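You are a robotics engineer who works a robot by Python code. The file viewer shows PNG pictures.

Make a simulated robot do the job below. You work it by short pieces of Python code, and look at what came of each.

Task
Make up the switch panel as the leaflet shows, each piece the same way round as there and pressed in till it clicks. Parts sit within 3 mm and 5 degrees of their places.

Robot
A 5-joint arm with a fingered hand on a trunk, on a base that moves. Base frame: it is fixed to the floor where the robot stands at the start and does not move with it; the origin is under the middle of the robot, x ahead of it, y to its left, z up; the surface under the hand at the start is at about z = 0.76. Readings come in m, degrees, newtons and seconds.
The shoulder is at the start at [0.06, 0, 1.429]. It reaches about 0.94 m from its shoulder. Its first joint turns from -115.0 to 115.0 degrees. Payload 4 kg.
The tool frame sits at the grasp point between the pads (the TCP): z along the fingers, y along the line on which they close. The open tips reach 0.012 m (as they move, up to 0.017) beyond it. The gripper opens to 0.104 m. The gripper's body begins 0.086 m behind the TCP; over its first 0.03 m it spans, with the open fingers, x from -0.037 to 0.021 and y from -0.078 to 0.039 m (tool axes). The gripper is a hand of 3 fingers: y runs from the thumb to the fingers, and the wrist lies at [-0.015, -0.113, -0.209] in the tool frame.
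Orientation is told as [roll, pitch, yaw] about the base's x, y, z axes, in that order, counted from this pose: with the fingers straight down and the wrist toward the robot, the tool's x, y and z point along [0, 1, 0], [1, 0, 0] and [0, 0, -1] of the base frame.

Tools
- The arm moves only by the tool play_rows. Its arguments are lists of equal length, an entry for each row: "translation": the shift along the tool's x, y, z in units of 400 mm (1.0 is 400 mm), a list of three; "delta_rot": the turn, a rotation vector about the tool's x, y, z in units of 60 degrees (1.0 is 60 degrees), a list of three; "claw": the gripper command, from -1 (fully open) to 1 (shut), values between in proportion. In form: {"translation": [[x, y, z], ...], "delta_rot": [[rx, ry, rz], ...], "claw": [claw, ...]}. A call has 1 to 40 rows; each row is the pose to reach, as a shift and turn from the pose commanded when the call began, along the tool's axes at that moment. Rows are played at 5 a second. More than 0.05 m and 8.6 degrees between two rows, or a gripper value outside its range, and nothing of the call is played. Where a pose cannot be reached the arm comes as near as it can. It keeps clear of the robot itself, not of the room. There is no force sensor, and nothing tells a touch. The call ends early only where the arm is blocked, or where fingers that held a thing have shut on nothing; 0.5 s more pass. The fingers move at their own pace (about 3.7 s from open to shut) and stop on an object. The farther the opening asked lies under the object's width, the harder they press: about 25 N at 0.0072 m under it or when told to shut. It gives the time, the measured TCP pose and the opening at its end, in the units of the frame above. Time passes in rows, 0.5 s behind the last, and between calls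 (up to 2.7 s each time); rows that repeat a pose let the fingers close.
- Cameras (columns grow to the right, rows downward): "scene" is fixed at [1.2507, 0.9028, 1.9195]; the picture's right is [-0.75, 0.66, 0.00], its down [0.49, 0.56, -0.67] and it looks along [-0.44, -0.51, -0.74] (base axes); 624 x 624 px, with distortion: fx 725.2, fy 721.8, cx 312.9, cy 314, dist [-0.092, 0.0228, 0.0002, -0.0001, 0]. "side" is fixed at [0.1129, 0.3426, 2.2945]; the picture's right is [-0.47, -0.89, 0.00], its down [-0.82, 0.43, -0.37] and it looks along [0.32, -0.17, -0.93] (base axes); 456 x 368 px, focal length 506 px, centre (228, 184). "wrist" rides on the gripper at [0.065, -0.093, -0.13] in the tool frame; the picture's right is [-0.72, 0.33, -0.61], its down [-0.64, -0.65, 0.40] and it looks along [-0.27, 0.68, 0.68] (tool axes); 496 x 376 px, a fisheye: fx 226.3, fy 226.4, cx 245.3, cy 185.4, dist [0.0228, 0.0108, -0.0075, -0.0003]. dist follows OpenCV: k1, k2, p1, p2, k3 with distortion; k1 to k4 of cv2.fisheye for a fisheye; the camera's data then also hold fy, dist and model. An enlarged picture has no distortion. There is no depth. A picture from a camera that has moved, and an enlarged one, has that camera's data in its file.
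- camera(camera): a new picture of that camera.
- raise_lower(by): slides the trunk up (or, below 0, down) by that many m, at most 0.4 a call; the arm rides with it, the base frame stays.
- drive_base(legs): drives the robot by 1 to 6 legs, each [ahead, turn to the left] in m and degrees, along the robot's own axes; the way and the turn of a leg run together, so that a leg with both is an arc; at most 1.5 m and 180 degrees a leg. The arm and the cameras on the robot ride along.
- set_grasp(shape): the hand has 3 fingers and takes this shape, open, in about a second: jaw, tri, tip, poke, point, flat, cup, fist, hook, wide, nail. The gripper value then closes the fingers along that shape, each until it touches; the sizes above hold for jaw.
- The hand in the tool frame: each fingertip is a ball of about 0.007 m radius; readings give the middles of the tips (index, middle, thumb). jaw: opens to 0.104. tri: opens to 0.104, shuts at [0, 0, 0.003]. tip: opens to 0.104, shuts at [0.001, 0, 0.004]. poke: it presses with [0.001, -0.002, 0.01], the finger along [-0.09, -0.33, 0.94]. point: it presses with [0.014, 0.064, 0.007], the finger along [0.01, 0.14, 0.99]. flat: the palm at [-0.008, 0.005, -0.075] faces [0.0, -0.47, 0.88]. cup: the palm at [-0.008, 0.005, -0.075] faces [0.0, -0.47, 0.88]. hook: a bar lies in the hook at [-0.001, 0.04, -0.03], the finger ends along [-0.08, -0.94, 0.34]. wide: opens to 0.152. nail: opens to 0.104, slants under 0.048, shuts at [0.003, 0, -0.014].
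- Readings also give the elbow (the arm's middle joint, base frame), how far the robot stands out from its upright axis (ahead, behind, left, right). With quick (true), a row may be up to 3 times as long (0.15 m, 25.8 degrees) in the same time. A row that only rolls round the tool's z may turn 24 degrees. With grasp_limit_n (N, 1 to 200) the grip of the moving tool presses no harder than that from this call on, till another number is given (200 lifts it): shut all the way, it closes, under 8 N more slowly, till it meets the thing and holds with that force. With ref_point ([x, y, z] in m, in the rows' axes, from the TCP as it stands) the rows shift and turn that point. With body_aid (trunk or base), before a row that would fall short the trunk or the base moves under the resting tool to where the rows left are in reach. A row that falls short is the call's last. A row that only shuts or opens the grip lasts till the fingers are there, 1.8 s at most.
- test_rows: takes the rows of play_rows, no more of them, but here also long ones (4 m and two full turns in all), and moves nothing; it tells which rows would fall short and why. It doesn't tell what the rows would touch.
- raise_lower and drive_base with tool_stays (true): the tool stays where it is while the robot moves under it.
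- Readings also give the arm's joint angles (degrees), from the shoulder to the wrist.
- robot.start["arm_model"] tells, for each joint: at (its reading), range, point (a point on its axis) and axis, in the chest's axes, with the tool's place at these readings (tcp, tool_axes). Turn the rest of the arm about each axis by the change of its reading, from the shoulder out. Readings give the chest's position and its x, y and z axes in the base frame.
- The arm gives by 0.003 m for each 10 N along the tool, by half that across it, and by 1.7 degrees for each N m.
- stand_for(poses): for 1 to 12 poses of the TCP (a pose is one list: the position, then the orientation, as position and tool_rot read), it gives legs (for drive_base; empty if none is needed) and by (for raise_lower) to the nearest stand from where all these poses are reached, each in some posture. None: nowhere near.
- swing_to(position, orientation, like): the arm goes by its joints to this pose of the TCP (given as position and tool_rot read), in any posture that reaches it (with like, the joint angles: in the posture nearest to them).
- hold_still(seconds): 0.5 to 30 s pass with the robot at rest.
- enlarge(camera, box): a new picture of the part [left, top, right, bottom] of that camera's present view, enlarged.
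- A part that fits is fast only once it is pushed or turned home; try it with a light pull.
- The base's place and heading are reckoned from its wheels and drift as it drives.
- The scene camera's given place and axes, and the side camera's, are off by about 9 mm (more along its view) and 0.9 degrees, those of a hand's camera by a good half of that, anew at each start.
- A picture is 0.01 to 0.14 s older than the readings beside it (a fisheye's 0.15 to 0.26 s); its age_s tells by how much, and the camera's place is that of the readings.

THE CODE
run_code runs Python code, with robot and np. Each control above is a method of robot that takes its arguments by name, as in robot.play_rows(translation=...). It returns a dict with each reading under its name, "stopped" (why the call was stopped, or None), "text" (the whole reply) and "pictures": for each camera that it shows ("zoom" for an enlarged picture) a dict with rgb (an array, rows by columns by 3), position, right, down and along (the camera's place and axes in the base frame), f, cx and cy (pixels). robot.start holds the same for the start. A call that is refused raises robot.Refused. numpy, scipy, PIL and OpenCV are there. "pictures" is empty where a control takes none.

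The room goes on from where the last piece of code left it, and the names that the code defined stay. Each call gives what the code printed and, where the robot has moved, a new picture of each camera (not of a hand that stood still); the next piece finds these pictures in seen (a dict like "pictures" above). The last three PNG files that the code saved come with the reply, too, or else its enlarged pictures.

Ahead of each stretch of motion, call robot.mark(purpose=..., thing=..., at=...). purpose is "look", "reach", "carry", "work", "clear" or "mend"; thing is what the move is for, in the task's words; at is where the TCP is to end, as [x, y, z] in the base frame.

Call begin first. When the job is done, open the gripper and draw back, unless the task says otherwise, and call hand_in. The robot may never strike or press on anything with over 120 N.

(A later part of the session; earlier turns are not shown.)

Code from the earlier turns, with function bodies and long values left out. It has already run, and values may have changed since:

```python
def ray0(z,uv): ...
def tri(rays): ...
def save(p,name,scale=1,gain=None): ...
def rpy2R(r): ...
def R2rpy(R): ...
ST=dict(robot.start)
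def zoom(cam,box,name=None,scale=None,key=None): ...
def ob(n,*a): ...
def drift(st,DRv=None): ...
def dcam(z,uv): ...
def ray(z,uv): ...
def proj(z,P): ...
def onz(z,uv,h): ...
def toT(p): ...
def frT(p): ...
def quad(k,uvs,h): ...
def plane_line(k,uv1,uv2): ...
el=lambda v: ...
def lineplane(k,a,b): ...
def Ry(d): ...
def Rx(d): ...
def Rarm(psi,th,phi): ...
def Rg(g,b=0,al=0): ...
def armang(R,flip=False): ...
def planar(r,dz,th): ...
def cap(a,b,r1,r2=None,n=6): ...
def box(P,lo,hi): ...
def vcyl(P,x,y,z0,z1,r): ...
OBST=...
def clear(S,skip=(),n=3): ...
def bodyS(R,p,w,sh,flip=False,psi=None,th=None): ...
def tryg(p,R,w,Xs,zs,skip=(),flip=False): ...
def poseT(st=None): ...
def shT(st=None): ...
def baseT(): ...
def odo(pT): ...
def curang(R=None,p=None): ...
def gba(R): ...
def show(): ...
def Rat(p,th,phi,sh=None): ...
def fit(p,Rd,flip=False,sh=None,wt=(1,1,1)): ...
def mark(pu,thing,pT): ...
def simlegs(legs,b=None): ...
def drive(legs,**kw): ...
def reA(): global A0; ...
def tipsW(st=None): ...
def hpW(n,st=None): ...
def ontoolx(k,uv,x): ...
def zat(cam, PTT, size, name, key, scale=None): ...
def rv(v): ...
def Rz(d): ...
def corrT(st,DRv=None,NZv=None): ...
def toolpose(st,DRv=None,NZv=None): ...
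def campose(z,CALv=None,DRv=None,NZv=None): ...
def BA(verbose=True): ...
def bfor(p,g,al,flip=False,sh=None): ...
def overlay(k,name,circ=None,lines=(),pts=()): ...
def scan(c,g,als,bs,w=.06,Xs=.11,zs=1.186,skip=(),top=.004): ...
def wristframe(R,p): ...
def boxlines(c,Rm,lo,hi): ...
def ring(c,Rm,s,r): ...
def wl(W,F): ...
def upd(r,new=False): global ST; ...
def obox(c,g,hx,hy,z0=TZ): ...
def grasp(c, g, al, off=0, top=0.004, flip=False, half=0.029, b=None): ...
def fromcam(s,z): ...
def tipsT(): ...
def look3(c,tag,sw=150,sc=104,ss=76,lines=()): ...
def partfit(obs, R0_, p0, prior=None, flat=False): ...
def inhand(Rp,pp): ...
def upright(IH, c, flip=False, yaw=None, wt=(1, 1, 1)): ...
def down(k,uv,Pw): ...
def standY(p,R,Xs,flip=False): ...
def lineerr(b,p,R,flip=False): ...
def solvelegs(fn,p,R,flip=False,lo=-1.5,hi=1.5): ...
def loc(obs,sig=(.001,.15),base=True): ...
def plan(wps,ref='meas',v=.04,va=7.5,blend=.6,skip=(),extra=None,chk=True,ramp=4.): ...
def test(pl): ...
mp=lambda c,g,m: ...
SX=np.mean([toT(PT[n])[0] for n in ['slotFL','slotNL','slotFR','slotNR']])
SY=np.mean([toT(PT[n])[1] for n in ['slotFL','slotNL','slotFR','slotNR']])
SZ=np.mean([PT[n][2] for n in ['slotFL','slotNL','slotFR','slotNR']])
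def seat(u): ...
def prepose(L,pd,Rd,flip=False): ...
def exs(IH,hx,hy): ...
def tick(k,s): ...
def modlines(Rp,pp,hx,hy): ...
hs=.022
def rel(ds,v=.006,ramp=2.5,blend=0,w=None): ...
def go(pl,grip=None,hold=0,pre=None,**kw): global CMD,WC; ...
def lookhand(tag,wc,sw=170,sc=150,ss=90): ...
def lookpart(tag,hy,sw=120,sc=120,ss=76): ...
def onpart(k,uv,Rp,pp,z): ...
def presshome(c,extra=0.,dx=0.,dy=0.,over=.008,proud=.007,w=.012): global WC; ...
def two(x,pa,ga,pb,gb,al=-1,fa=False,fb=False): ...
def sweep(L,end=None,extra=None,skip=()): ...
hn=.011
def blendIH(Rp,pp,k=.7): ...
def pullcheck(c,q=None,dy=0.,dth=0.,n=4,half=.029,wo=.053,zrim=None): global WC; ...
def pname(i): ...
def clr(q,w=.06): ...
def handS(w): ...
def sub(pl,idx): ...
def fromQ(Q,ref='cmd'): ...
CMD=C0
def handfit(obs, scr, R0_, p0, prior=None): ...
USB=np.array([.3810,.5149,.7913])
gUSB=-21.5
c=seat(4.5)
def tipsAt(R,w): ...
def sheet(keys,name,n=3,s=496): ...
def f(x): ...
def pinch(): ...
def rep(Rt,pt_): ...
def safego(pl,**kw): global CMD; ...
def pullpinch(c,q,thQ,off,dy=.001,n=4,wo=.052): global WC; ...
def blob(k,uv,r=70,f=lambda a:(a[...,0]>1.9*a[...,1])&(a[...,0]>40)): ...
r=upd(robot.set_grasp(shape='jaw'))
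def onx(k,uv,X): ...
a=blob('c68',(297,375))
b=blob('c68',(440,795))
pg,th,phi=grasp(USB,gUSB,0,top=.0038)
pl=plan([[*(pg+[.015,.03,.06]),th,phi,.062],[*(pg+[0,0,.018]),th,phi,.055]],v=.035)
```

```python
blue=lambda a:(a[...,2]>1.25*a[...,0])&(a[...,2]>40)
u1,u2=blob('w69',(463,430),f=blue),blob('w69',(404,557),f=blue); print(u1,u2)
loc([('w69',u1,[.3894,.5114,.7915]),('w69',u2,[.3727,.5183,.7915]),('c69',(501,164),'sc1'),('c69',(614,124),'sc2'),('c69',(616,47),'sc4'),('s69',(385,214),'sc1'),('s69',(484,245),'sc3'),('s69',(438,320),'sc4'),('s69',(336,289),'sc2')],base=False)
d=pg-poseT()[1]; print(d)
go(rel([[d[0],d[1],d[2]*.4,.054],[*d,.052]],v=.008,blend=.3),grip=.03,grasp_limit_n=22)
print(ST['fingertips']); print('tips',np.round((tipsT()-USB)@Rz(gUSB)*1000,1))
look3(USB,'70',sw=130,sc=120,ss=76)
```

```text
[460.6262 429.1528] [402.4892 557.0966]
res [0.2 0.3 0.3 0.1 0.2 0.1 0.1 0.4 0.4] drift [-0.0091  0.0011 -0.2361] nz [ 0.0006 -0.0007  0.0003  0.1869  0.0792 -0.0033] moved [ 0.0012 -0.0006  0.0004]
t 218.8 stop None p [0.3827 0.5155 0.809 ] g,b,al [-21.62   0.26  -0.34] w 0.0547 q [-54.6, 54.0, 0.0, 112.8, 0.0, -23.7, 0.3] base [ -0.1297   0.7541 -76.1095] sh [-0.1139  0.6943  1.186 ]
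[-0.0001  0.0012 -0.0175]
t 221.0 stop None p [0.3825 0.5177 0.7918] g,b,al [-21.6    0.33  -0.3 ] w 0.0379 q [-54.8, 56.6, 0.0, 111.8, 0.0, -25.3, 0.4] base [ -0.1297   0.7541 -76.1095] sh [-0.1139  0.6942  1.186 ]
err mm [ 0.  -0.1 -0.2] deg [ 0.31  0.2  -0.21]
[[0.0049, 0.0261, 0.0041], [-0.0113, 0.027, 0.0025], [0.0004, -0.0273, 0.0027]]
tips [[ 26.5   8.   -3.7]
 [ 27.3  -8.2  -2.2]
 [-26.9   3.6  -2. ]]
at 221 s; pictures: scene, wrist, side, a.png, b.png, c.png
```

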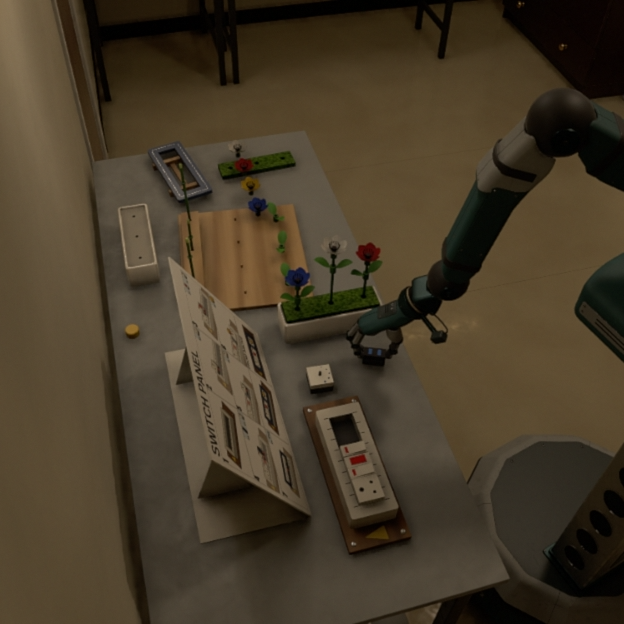

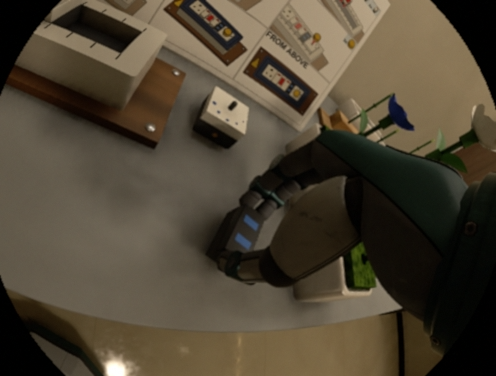

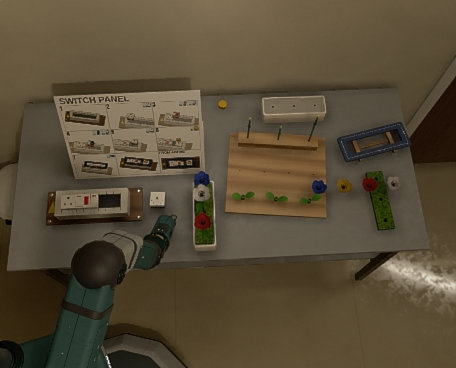

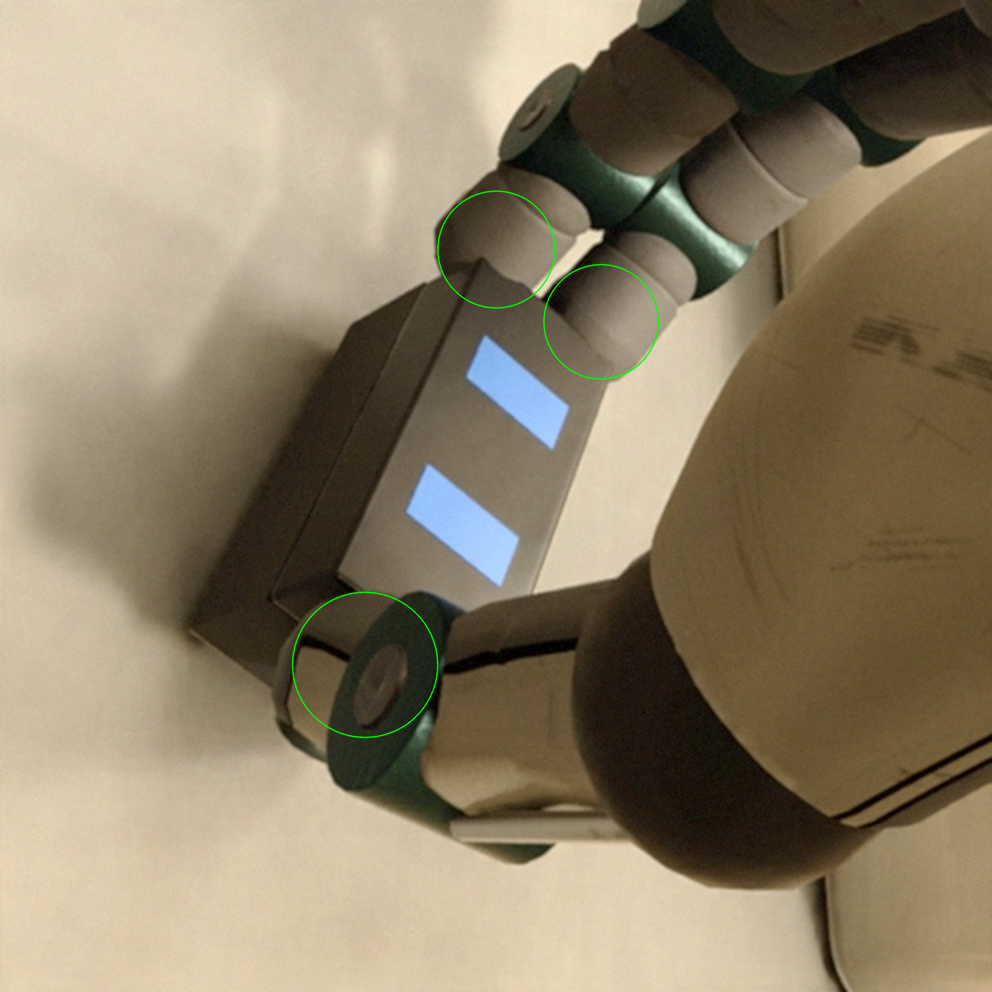

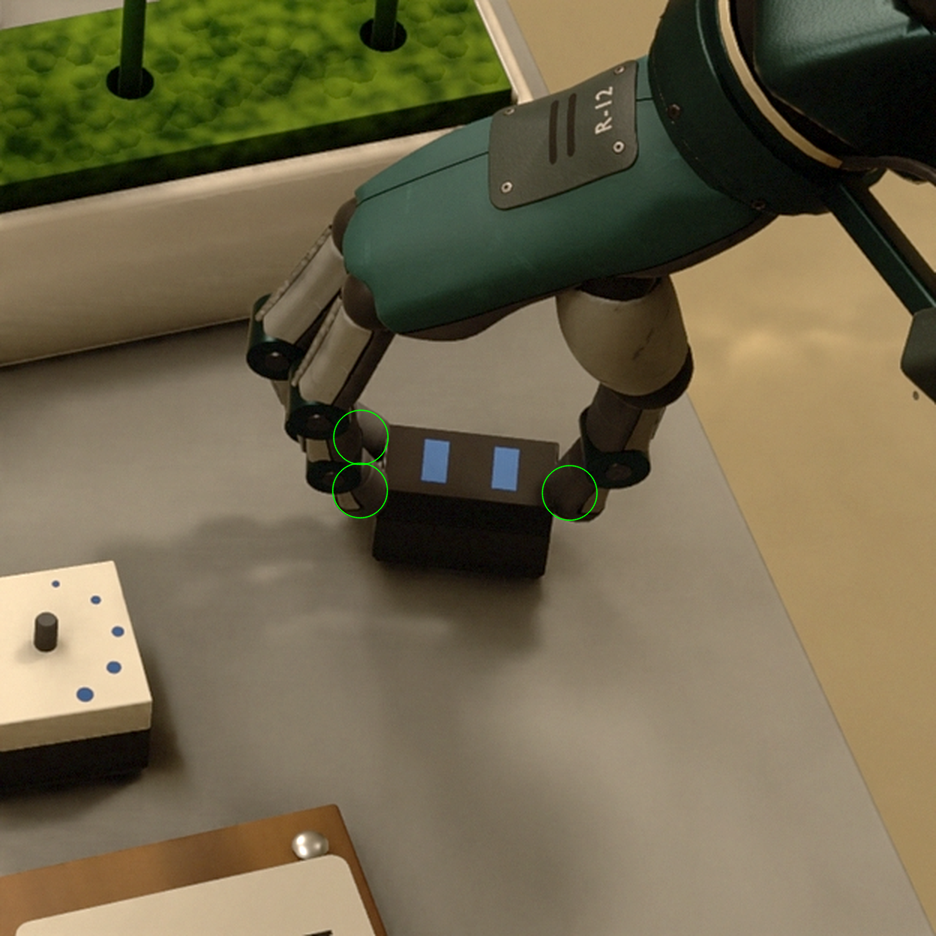

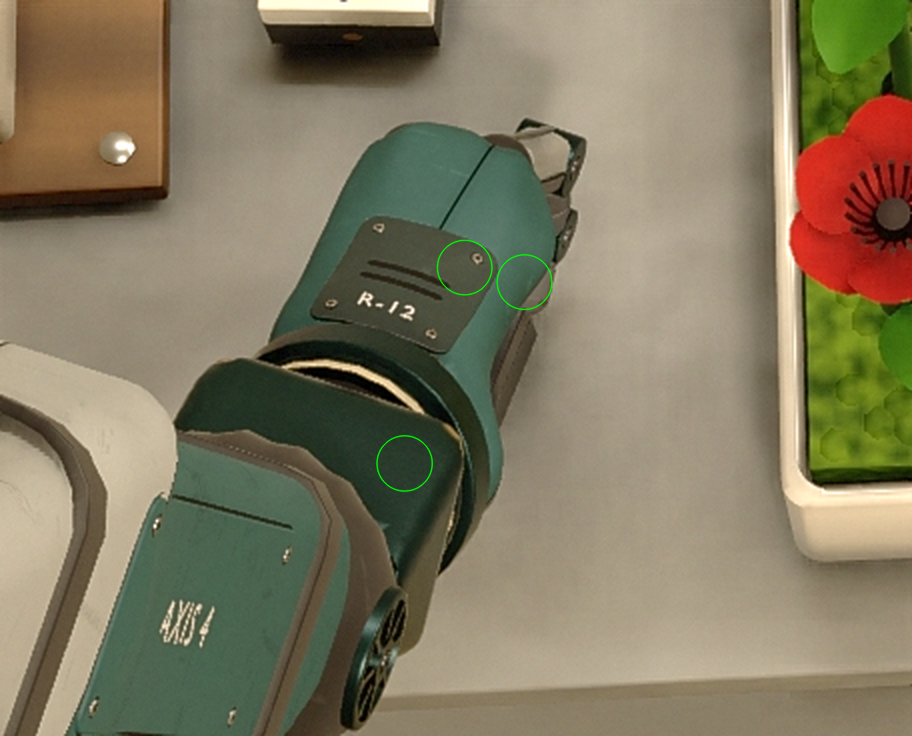

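```python
loc([('c70',(506,187),'sc1'),('c70',(619,147),'sc2'),('c70',(621,69),'sc4'),('s70',(378,228),'sc1'),('s70',(477,258),'sc3'),('s70',(431,333),'sc4'),('s70',(331,303),'sc2')],base=False)
UA,UB=(.009,0,.0002),(-.009,0,.0002)
obs=[('w70',blob('w70',(518,393),f=blue),UA),('w70',blob('w70',(463,525),f=blue),UB),('c70',blob('c70',(435,461),f=blue),UA),('c70',blob('c70',(506,469),f=blue),UB),('w70',(336,572),(-hs,hn,0)),('w70',(481,257),(hs,hn,0)),('w70',(190,628),(-.0218,.011,-.029))]
Rp,pp=partfit(obs,Rz(gUSB),USB,flat=True); partfit(obs,Rz(gUSB),USB)
IH=inhand(Rp,pp); EX=exs(IH,hs,hn); print('tips',np.round((tipsT()-pp)@Rp*1000,1))
OBST.pop('usb'); c=seat(5.5)
pP,thP,phiP=upright(IH,c+[0,-.0015,.041],yaw=0); _,th,phi=curang(*CMD); off=poseT()[1]-CMD[1]
pl=plan([[*(CMD[1]+[0,0,.035]),th,phi,.03],[*(CMD[1]+[.02,.035,.085]),th,phi,.03],[*(pP+[-.004,-.012,.02]),thP,phiP,.03],[*pP,thP,phiP,.03]],ref='cmd',extra=EX,v=.028); assert test(pl)
mark('carry','USB module',c)
go(pl,hold=1,grasp_limit_n=16); lookpart('71',hn)
```

```text
res [0.1 0.2 0.4 0.2 0.2 0.3 0.2] drift [-0.0091  0.0011 -0.2361] nz [-0.0002 -0.0007  0.0009  0.0372  0.0028  0.0123] moved [-0.0007 -0.0003  0.0006]
t 221.0 stop None p [0.3818 0.5174 0.7924] g,b,al [-21.58   0.28  -0.14] w 0.0379 q [-54.8, 56.6, 0.0, 111.8, 0.0, -25.3, 0.4] base [ -0.1297   0.7541 -76.1095] sh [-0.1139  0.6942  1.186 ]
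part p [0.38   0.515  0.7917] tiltX,tiltY,yaw [ -0.     0.   -21.89] res mm [0.3 0.3 0.2 0.2 0.3 0.6 0.2]
part p [0.38   0.5151 0.7919] tiltX,tiltY,yaw [ -0.43   1.09 -22.47] res mm [0.4 0.2 0.1 0.2 0.2 0.5 0.3]
tips [[ 26.8   8.   -3.4]
 [ 27.8  -8.2  -1.9]
 [-26.6   3.2  -1.9]]
psi 0.1 th 36.9 phi -0.0 part tiltX,tiltY,yaw [-0.3   0.   -0.21]
13 rows; clearance [((3, 12), 'socket'), ((11, 0), 'table'), ((20, 12), 'housing'), ((43, 0), 'flW')]
t 224.3 stop None p [0.4955 0.7091 0.8646] g,b,al [ 0.1   0.04 -0.15] w 0.0373 q [-76.1, 52.1, 0.0, 98.9, 0.0, -7.9, 0.0] base [ -0.1297   0.7541 -76.1095] sh [-0.1137  0.6943  1.186 ]
err mm [ 0.8 -1.1  1.3] deg [0.06 0.01 0.01]
ticks [(3, 'F', [46, 75]), (4, 'F', [190, 190]), (5, 'F', [325, 297]), (5, 'N', [105, 681]), (6, 'F', [453, 399]), (6, 'N', [266, 791]), (7, 'F', [573, 495]), (7, 'N', [416, 893]), (8, 'F', [688, 586]), (8, 'N', [557, 989])]
at 224 s; pictures: scene, wrist, side, a.png, b.png, c.png
```

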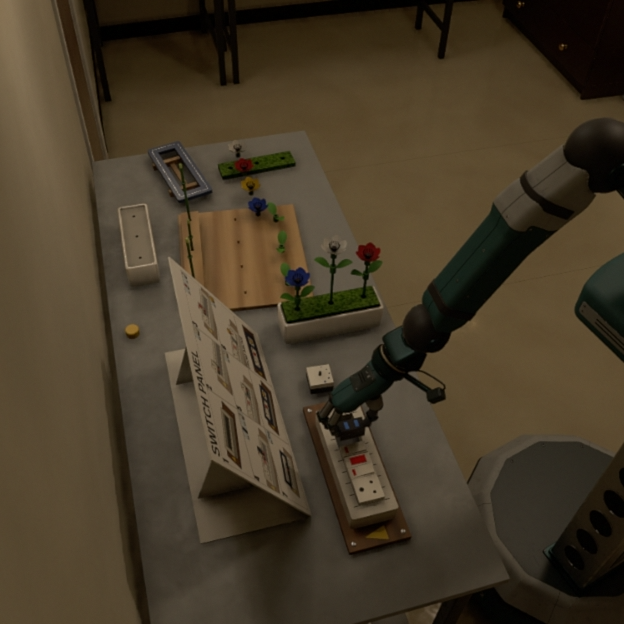

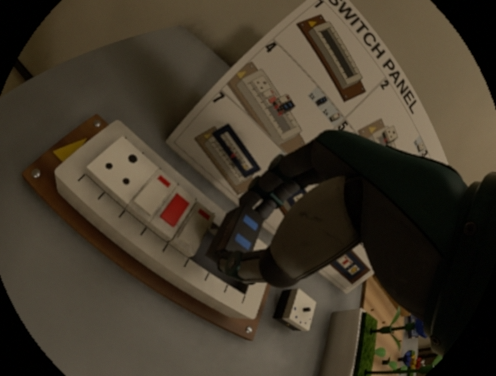

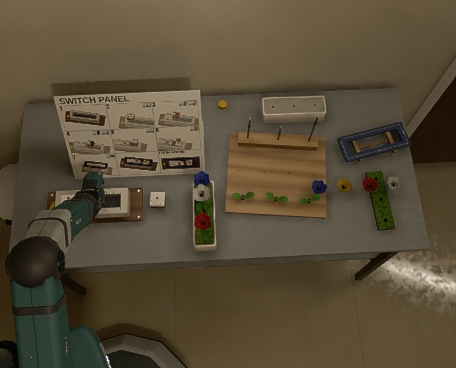

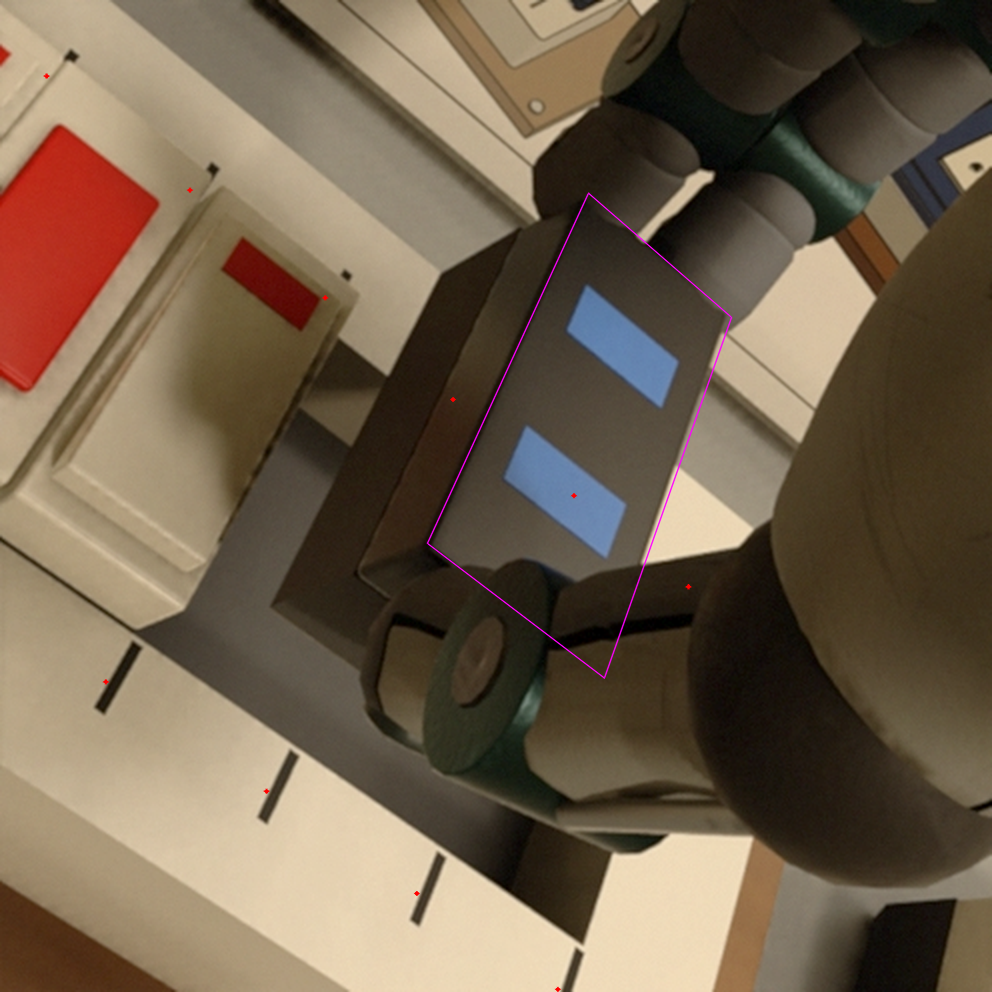

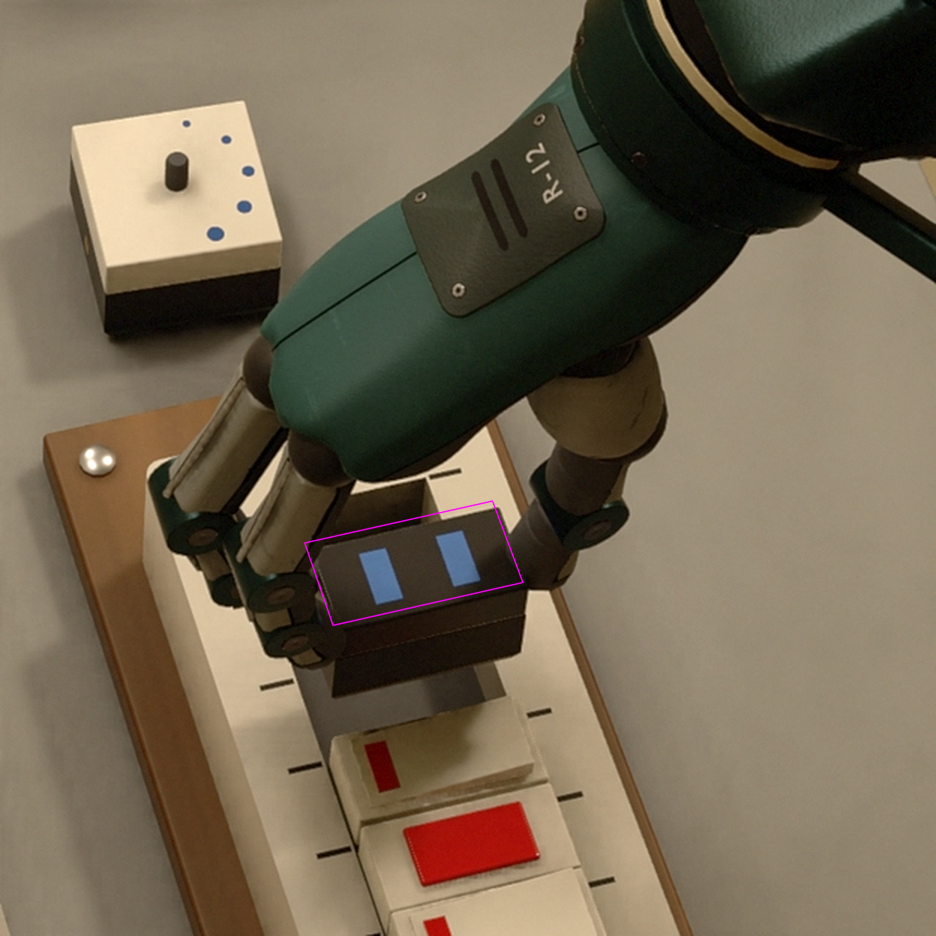

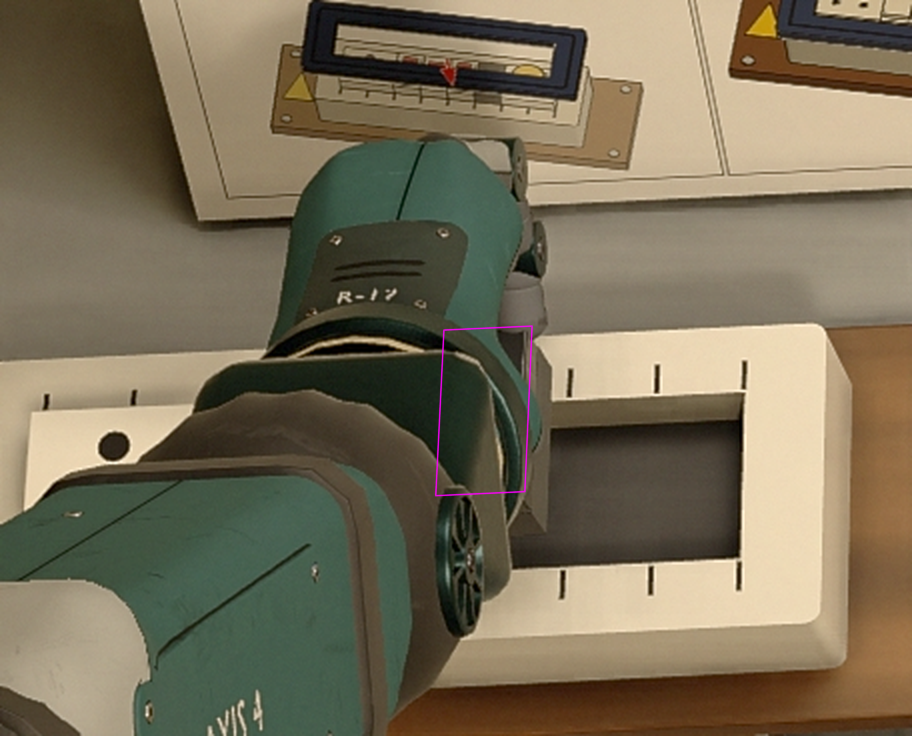

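```python
tk=[(5,'N',117.5,677.5),(6,'N',278,786.5),(7,'N',427.5,889)]
loc([('w71',(u,v),tick(k,s)) for k,s,u,v in tk]+[('c71',(458,290),'sc1'),('c71',(580,213),'sc2'),('c71',(420,196),'sc3'),('c71',(540,120),'sc4'),('s71',(335,240),'sc1'),('s71',(443,232),'sc3'),('s71',(421,304),'sc4')],base=False)
R,p=poseT(); Rp,pp=R@IH[0],p+R@IH[1]; print('pred',pp-c)
obs=[('w71',blob('w71',(622,346),f=blue),UA),('w71',blob('w71',(565,491),f=blue),UB),('c71',blob('c71',(381,576),f=blue),UA),('c71',blob('c71',(458,558),f=blue),UB),('w71',(271,605),(-.0218,.011,-.0285)),('w71',(441,272),(.0218,.011,-.0285)),('w71',(356,572),(-hs,hn,-.012)),('c71',(332,697),(.0218,.011,-.0285)),('c71',(521,653),(-.0218,.011,-.0285)),('s71',(546,530),(-.0218,-.011,-.0285))]
Rp2,pp2=partfit(obs,Rp,pp); print(pp2-c,'bottom',pp2+Rp2@[0,0,-.03]-c); print('tips',np.round((tipsT()-pp2)@Rp2*1000,1))
```

```text
res [0.1 0.1 0.1 0.2 0.1 0.1 0.2 0.2 0.3 0.4] drift [-0.0091  0.0011 -0.2361] nz [-0.0005  0.0004  0.0001 -0.0144  0.0587  0.0217] moved [-0.0007  0.0009 -0.0008]
t 224.3 stop None p [0.4948 0.7099 0.8638] g,b,al [ 0.11 -0.03 -0.18] w 0.0373 q [-76.1, 52.1, 0.0, 98.9, 0.0, -7.9, 0.0] base [ -0.1297   0.7541 -76.1095] sh [-0.1137  0.6943  1.186 ]
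pred [ 0.0001 -0.0017  0.0415]
part p [0.4936 0.7077 0.8639] tiltX,tiltY,yaw [-0.99 -0.35  0.5 ] res mm [0.2 0.1 0.3 0.3 0.3 0.6 0.2 0.4 0.8 0.2]
[-0.0003 -0.001   0.0423] bottom [-0.0001 -0.0016  0.0123]
tips [[ 27.4   8.4  -3.8]
 [ 27.9  -8.7  -4.1]
 [-26.2   2.8  -2.5]]
at 224 s; pictures: none, as the robot has not moved
```

```python
IH=blendIH(Rp2,pp2,.7)
go(rel([[.0001,.0008,-.010],[.0001,.0015,-.02],[.0001,.0016,-.0358]],v=.007,blend=.3))
R,p=poseT(); pp=p+R@IH[1]; print(pp-c); assert (p-CMD[1])[2]<.003
mark('work','USB module',c)
go(rel([[0,0,-.0135]],v=.004,ramp=2),hold=1,grasp_limit_n=25); print(ST['fingertips'],np.round((tipsT()-c)*1000,1))
look3(c,'72',sw=130,sc=90,ss=60)
```

```text
t 226.2 stop None p [0.4947 0.7118 0.8314] g,b,al [ 0.21 -0.08  0.08] w 0.0383 q [-76.2, 56.6, 0.0, 97.1, 0.0, -10.8, 0.0] base [ -0.1297   0.7541 -76.1095] sh [-0.1138  0.6944  1.1861]
err mm [-0.1  0.1  4. ] deg [-0.06 -0.22 -0.04]
[-0.0003  0.0007  0.0097]
Traceback (most recent call last):
  File "code131", line 3, in <module>
    R,p=poseT(); pp=p+R@IH[1]; print(pp-c); assert (p-CMD[1])[2]<.003
                                                   ^^^^^^^^^^^^^^^^^^
AssertionError
at 226 s; pictures: scene, wrist, side
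```

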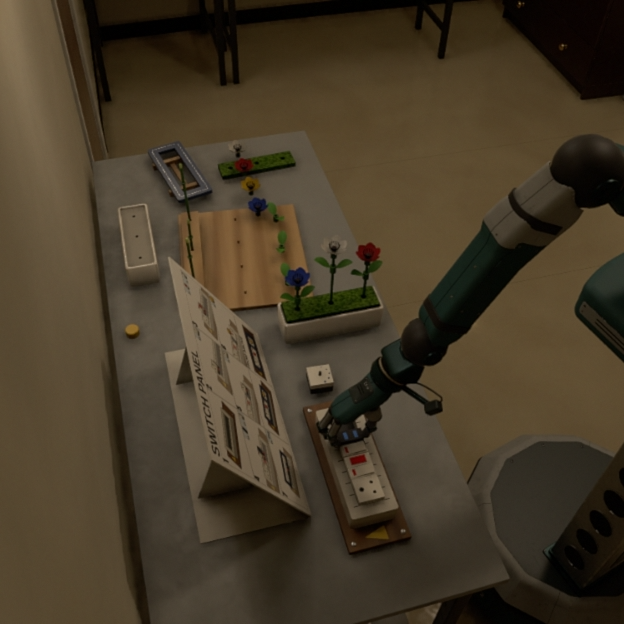

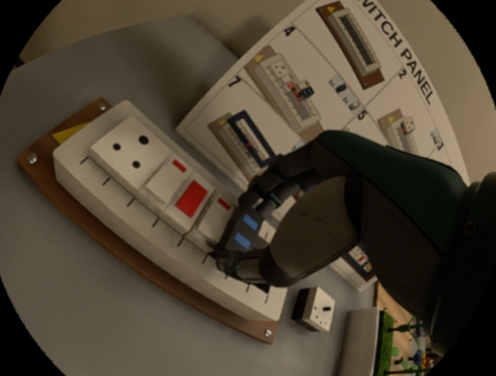

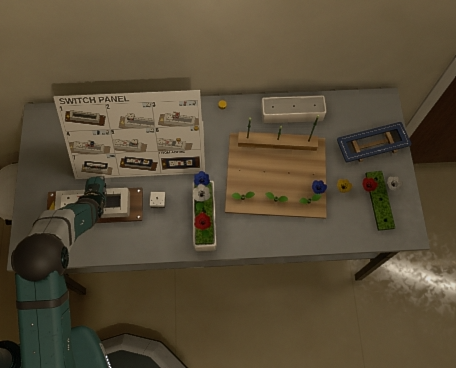

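```python
lookpart('72',hn,sw=120,sc=90,ss=60)
```

```text
ticks [(4, 'F', [348, 100]), (4, 'N', [94, 503]), (5, 'F', [492, 222]), (5, 'N', [283, 639]), (6, 'F', [628, 337]), (6, 'N', [457, 764]), (7, 'F', [755, 446]), (7, 'N', [619, 881]), (8, 'F', [876, 548]), (8, 'N', [769, 989])]
at 226 s; pictures: a.png, b.png, c.png
```

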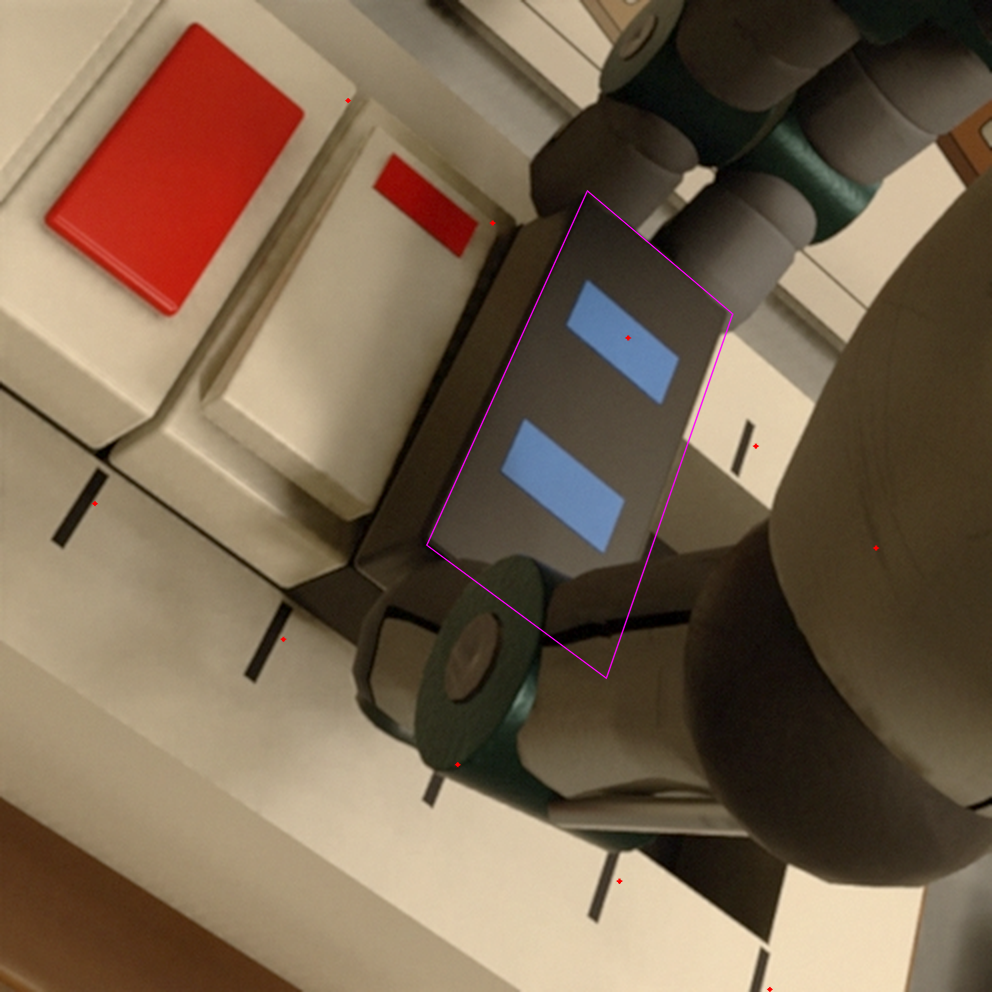

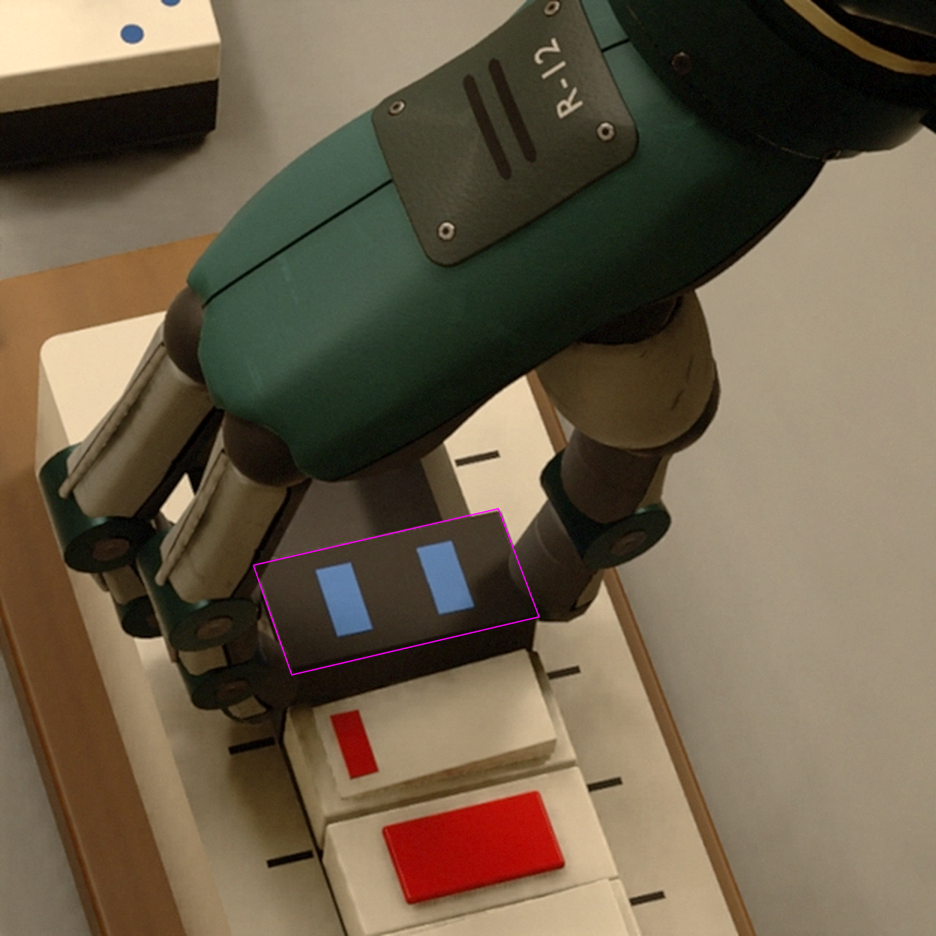

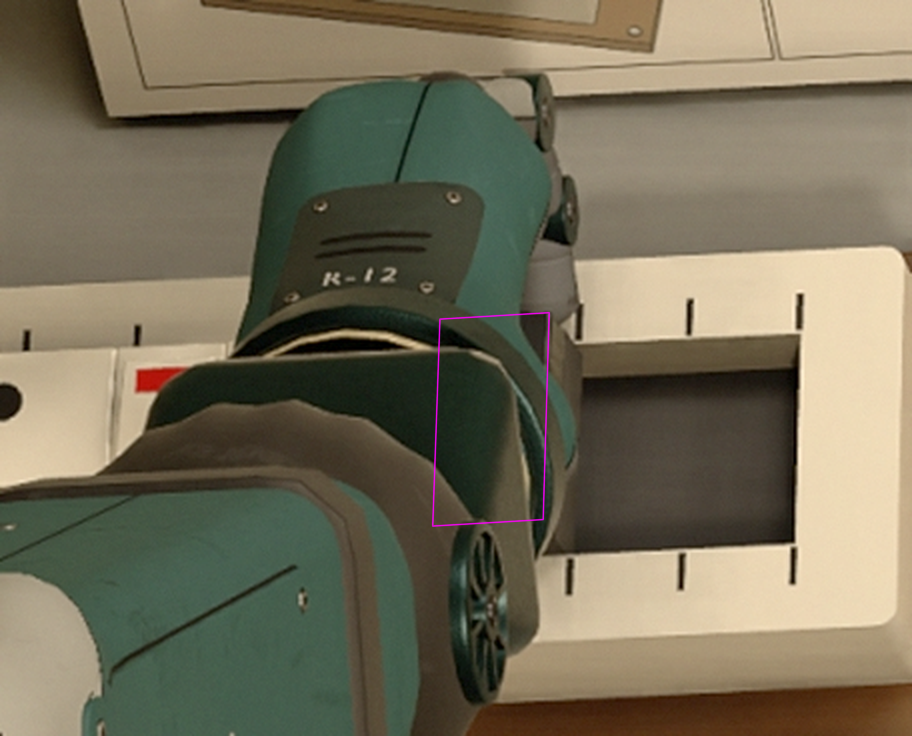

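```python
tk=[(4,'N',80,508.5),(5,'N',269,642.5),(7,'F',743,448)]
loc([('w72',(u,v),tick(k,s)) for k,s,u,v in tk]+[('c72',(446,231),'sc1'),('c72',(605,131),'sc2'),('c72',(396,107),'sc3'),('c72',(551,8),'sc4'),('s72',(320,206),'sc1'),('s72',(453,197),'sc3'),('s72',(427,287),'sc4')],base=False)
R,p=poseT(); Rp,pp=R@IH[0],p+R@IH[1]
obs=[('w72',blob('w72',(622,342),f=blue),UA),('w72',blob('w72',(563,486),f=blue),UB),('c72',blob('c72',(344,600),f=blue),UA),('c72',blob('c72',(445,577),f=blue),UB),('w72',(355,566),(-hs,hn,-.012))]
Rp2,pp2=partfit(obs,Rp,pp,prior=[1,1,1,2,2,2]); print(pp2-c)
mark('work','USB module',c)
go(rel([[0,0,-.0135]],v=.003,ramp=2),hold=1,grasp_limit_n=25); print(ST['fingertips'],np.round((tipsT()-c)*1000,1))
look3(c,'73',sw=130,sc=90,ss=60)
```

```text
res [0.2 0.1 0.3 0.3 0.1 0.2 0.1 0.1 0.1 0.5] drift [-0.0091  0.0011 -0.2361] nz [-0.0002 -0.0007  0.0008 -0.0201 -0.0958  0.0069] moved [ 0.0007 -0.0009  0.0007]
t 226.2 stop None p [0.4954 0.711  0.8321] g,b,al [ 0.19 -0.02  0.22] w 0.0383 q [-76.2, 56.6, 0.0, 97.1, 0.0, -10.8, 0.0] base [ -0.1297   0.7541 -76.1095] sh [-0.1138  0.6944  1.1861]
part p [0.4942 0.7096 0.8326] tiltX,tiltY,yaw [-1.6  -0.18  0.16] res mm [0.2 0.  0.1 0.4 0.4]
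[0.0002 0.0009 0.011 ]
t 227.7 stop None p [0.4953 0.7102 0.8221] g,b,al [0.1  0.13 0.21] w 0.0369 q [-76.3, 58.2, 0.0, 95.9, 0.0, -11.2, 0.1] base [ -0.1297   0.7541 -76.1095] sh [-0.1143  0.6939  1.186 ]
err mm [ 0.5 -1.5  8.2] deg [ 0.15 -0.35 -0.15]
[[0.0053, 0.0249, 0.0042], [-0.0113, 0.026, 0.0038], [-0.0004, -0.0275, 0.0036]] [[ 26.2   6.8  -3.5]
 [ 27.4  -9.8  -3.2]
 [-26.2   1.   -3.1]]
at 228 s; pictures: scene, wrist, side, a.png, b.png, c.png
```

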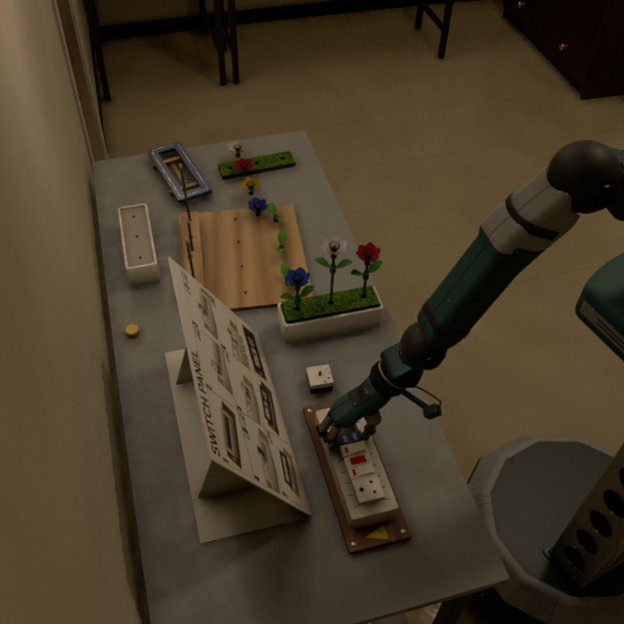

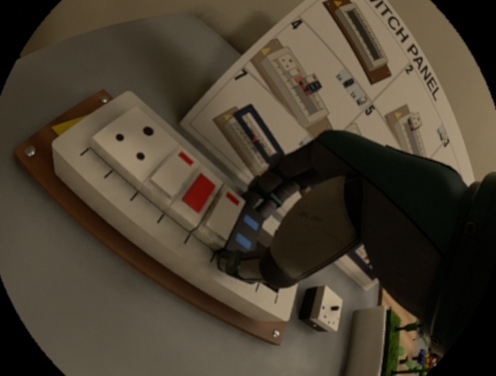

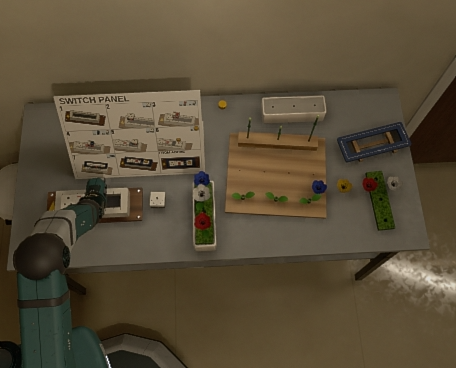

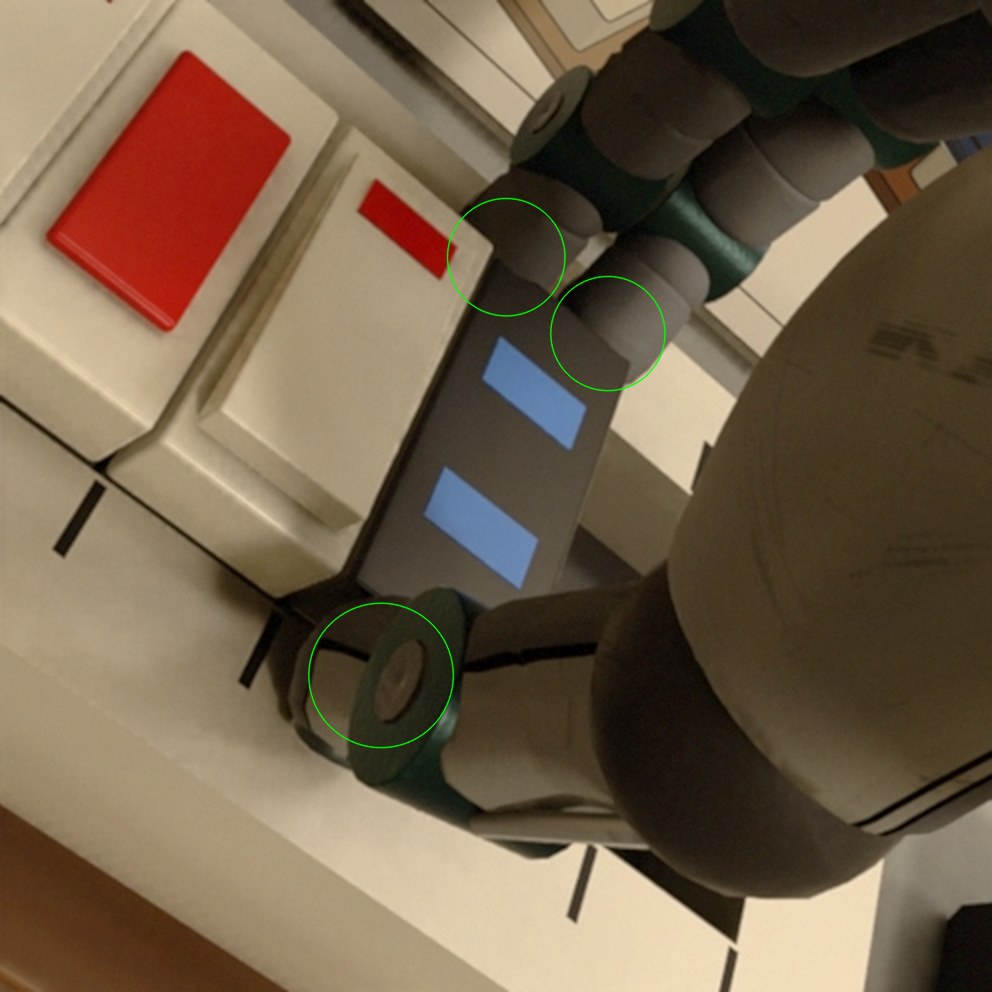

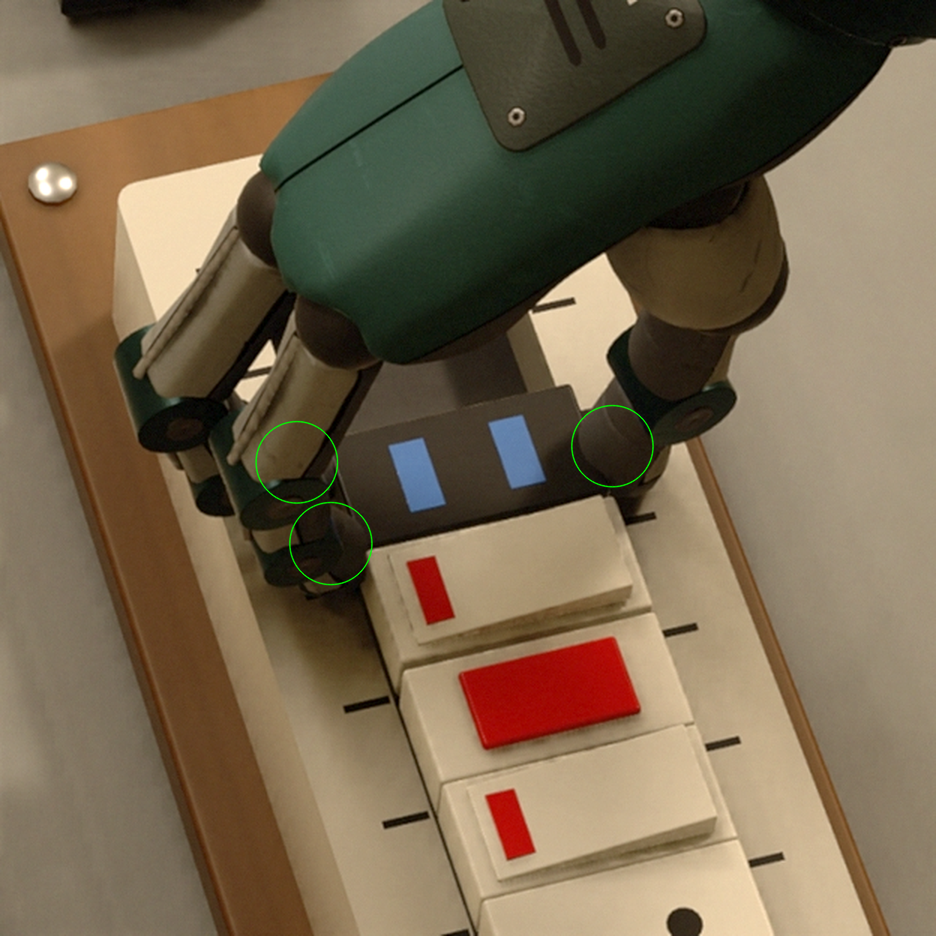

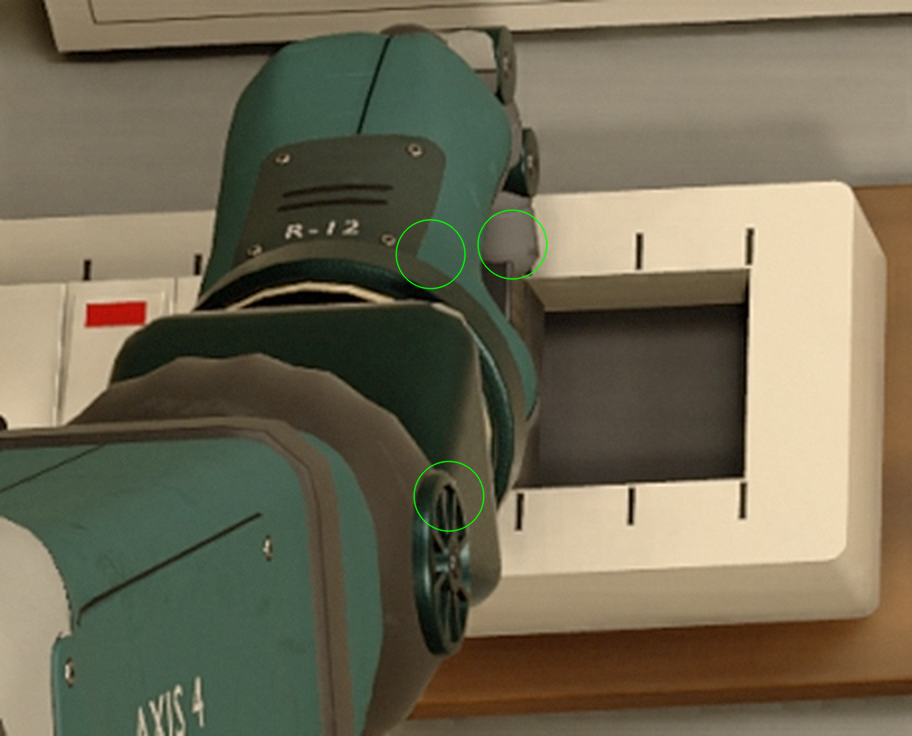

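```python
tk=[(4,'N',79,519),(5,'N',263,649),(7,'N',582,884)]
loc([('w73',(u,v),tick(k,s)) for k,s,u,v in tk]+[('c73',(516,116),'sc1'),('c73',(674,18),'sc2'),('s73',(282,158),'sc1'),('s73',(415,149),'sc3'),('s73',(388,240),'sc4')],base=False)
R,p=poseT(); Rp,pp=R@IH[0],p+R@IH[1]
obs=[('w73',blob('w73',(534,393),f=blue),UA),('w73',blob('w73',(481,527),f=blue),UB),('c73',blob('c73',(416,474),f=blue),UA),('c73',blob('c73',(517,452),f=blue),UB)]
Rp2,pp2=partfit(obs,Rp,pp,prior=[1,1,1,2,2,2]); print(pp2-c)
a,b=blob('w73',(408,229)),blob('c73',(430,590)); print('swA red',np.round((toT(tri([ray('w73',a),ray('c73',b)])[0])-seat(4.5))*1000,2))
print('A topR',np.round((onx('w73',(343,570),SX-.0222)-c)*1000,1),'USB topL',np.round((onx('w73',(357,580),SX-.0222)-c)*1000,1))
```

```text
res [0.1 0.3 0.1 0.2 0.  0.3 0.3 0.2] drift [-0.0091  0.0011 -0.2361] nz [0.0003 0.0004 0.0003 0.0593 0.0809 0.0275] moved [ 0.      0.0012 -0.0005]
t 227.7 stop None p [0.4953 0.7114 0.8216] g,b,al [0.12 0.12 0.02] w 0.0369 q [-76.3, 58.2, 0.0, 95.9, 0.0, -11.2, 0.1] base [ -0.1297   0.7541 -76.1095] sh [-0.1143  0.6939  1.186 ]
part p [0.4941 0.7092 0.8223] tiltX,tiltY,yaw [-0.63 -0.25  0.24] res mm [0.1 0.1 0.1 0.1]
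[0.0001 0.0004 0.0007]
swA red [13.89  0.68  2.4 ]
A topR [-22.2  12.6   1. ] USB topL [-22.2  10.9   1.1]
at 228 s; pictures: none, as the robot has not moved
```

```python
go(rel([[0,0,.0115]],v=.004,ramp=1.5),hold=1,grasp_limit_n=5); print(ST['fingertips'],np.round((tipsT()-c)*1000,1))
look3(c,'74',sw=130,sc=90,ss=0)
for k,uv in (('c73',(416,474)),('c74',(416,474)),('c73',(517,452)),('c74',(517,452))): print(k,blob(k,uv,f=blue))
```

```text
t 229.0 stop None p [0.494  0.7125 0.8235] g,b,al [ 0.23  0.1  -0.18] w 0.0392 q [-76.3, 57.6, 0.0, 96.6, 0.0, -11.1, 0.1] base [ -0.1297   0.7541 -76.1095] sh [-0.1115  0.6933  1.1855]
err mm [-0.8  0.7 -2. ] deg [ 0.09  0.04 -0.02]
[[0.0058, 0.028, 0.0036], [-0.0112, 0.0269, 0.0046], [-0.0002, -0.0286, 0.0028]] [[ 28.    9.7  -1.8]
 [ 27.   -7.3  -2.8]
 [-28.5   3.4  -0.8]]
c73 [416.6893 475.1724]
c74 [416.8391 474.743 ]
c73 [516.7494 451.8526]
c74 [516.8552 451.4202]
at 229 s; pictures: scene, wrist, side, a.png, b.png
```

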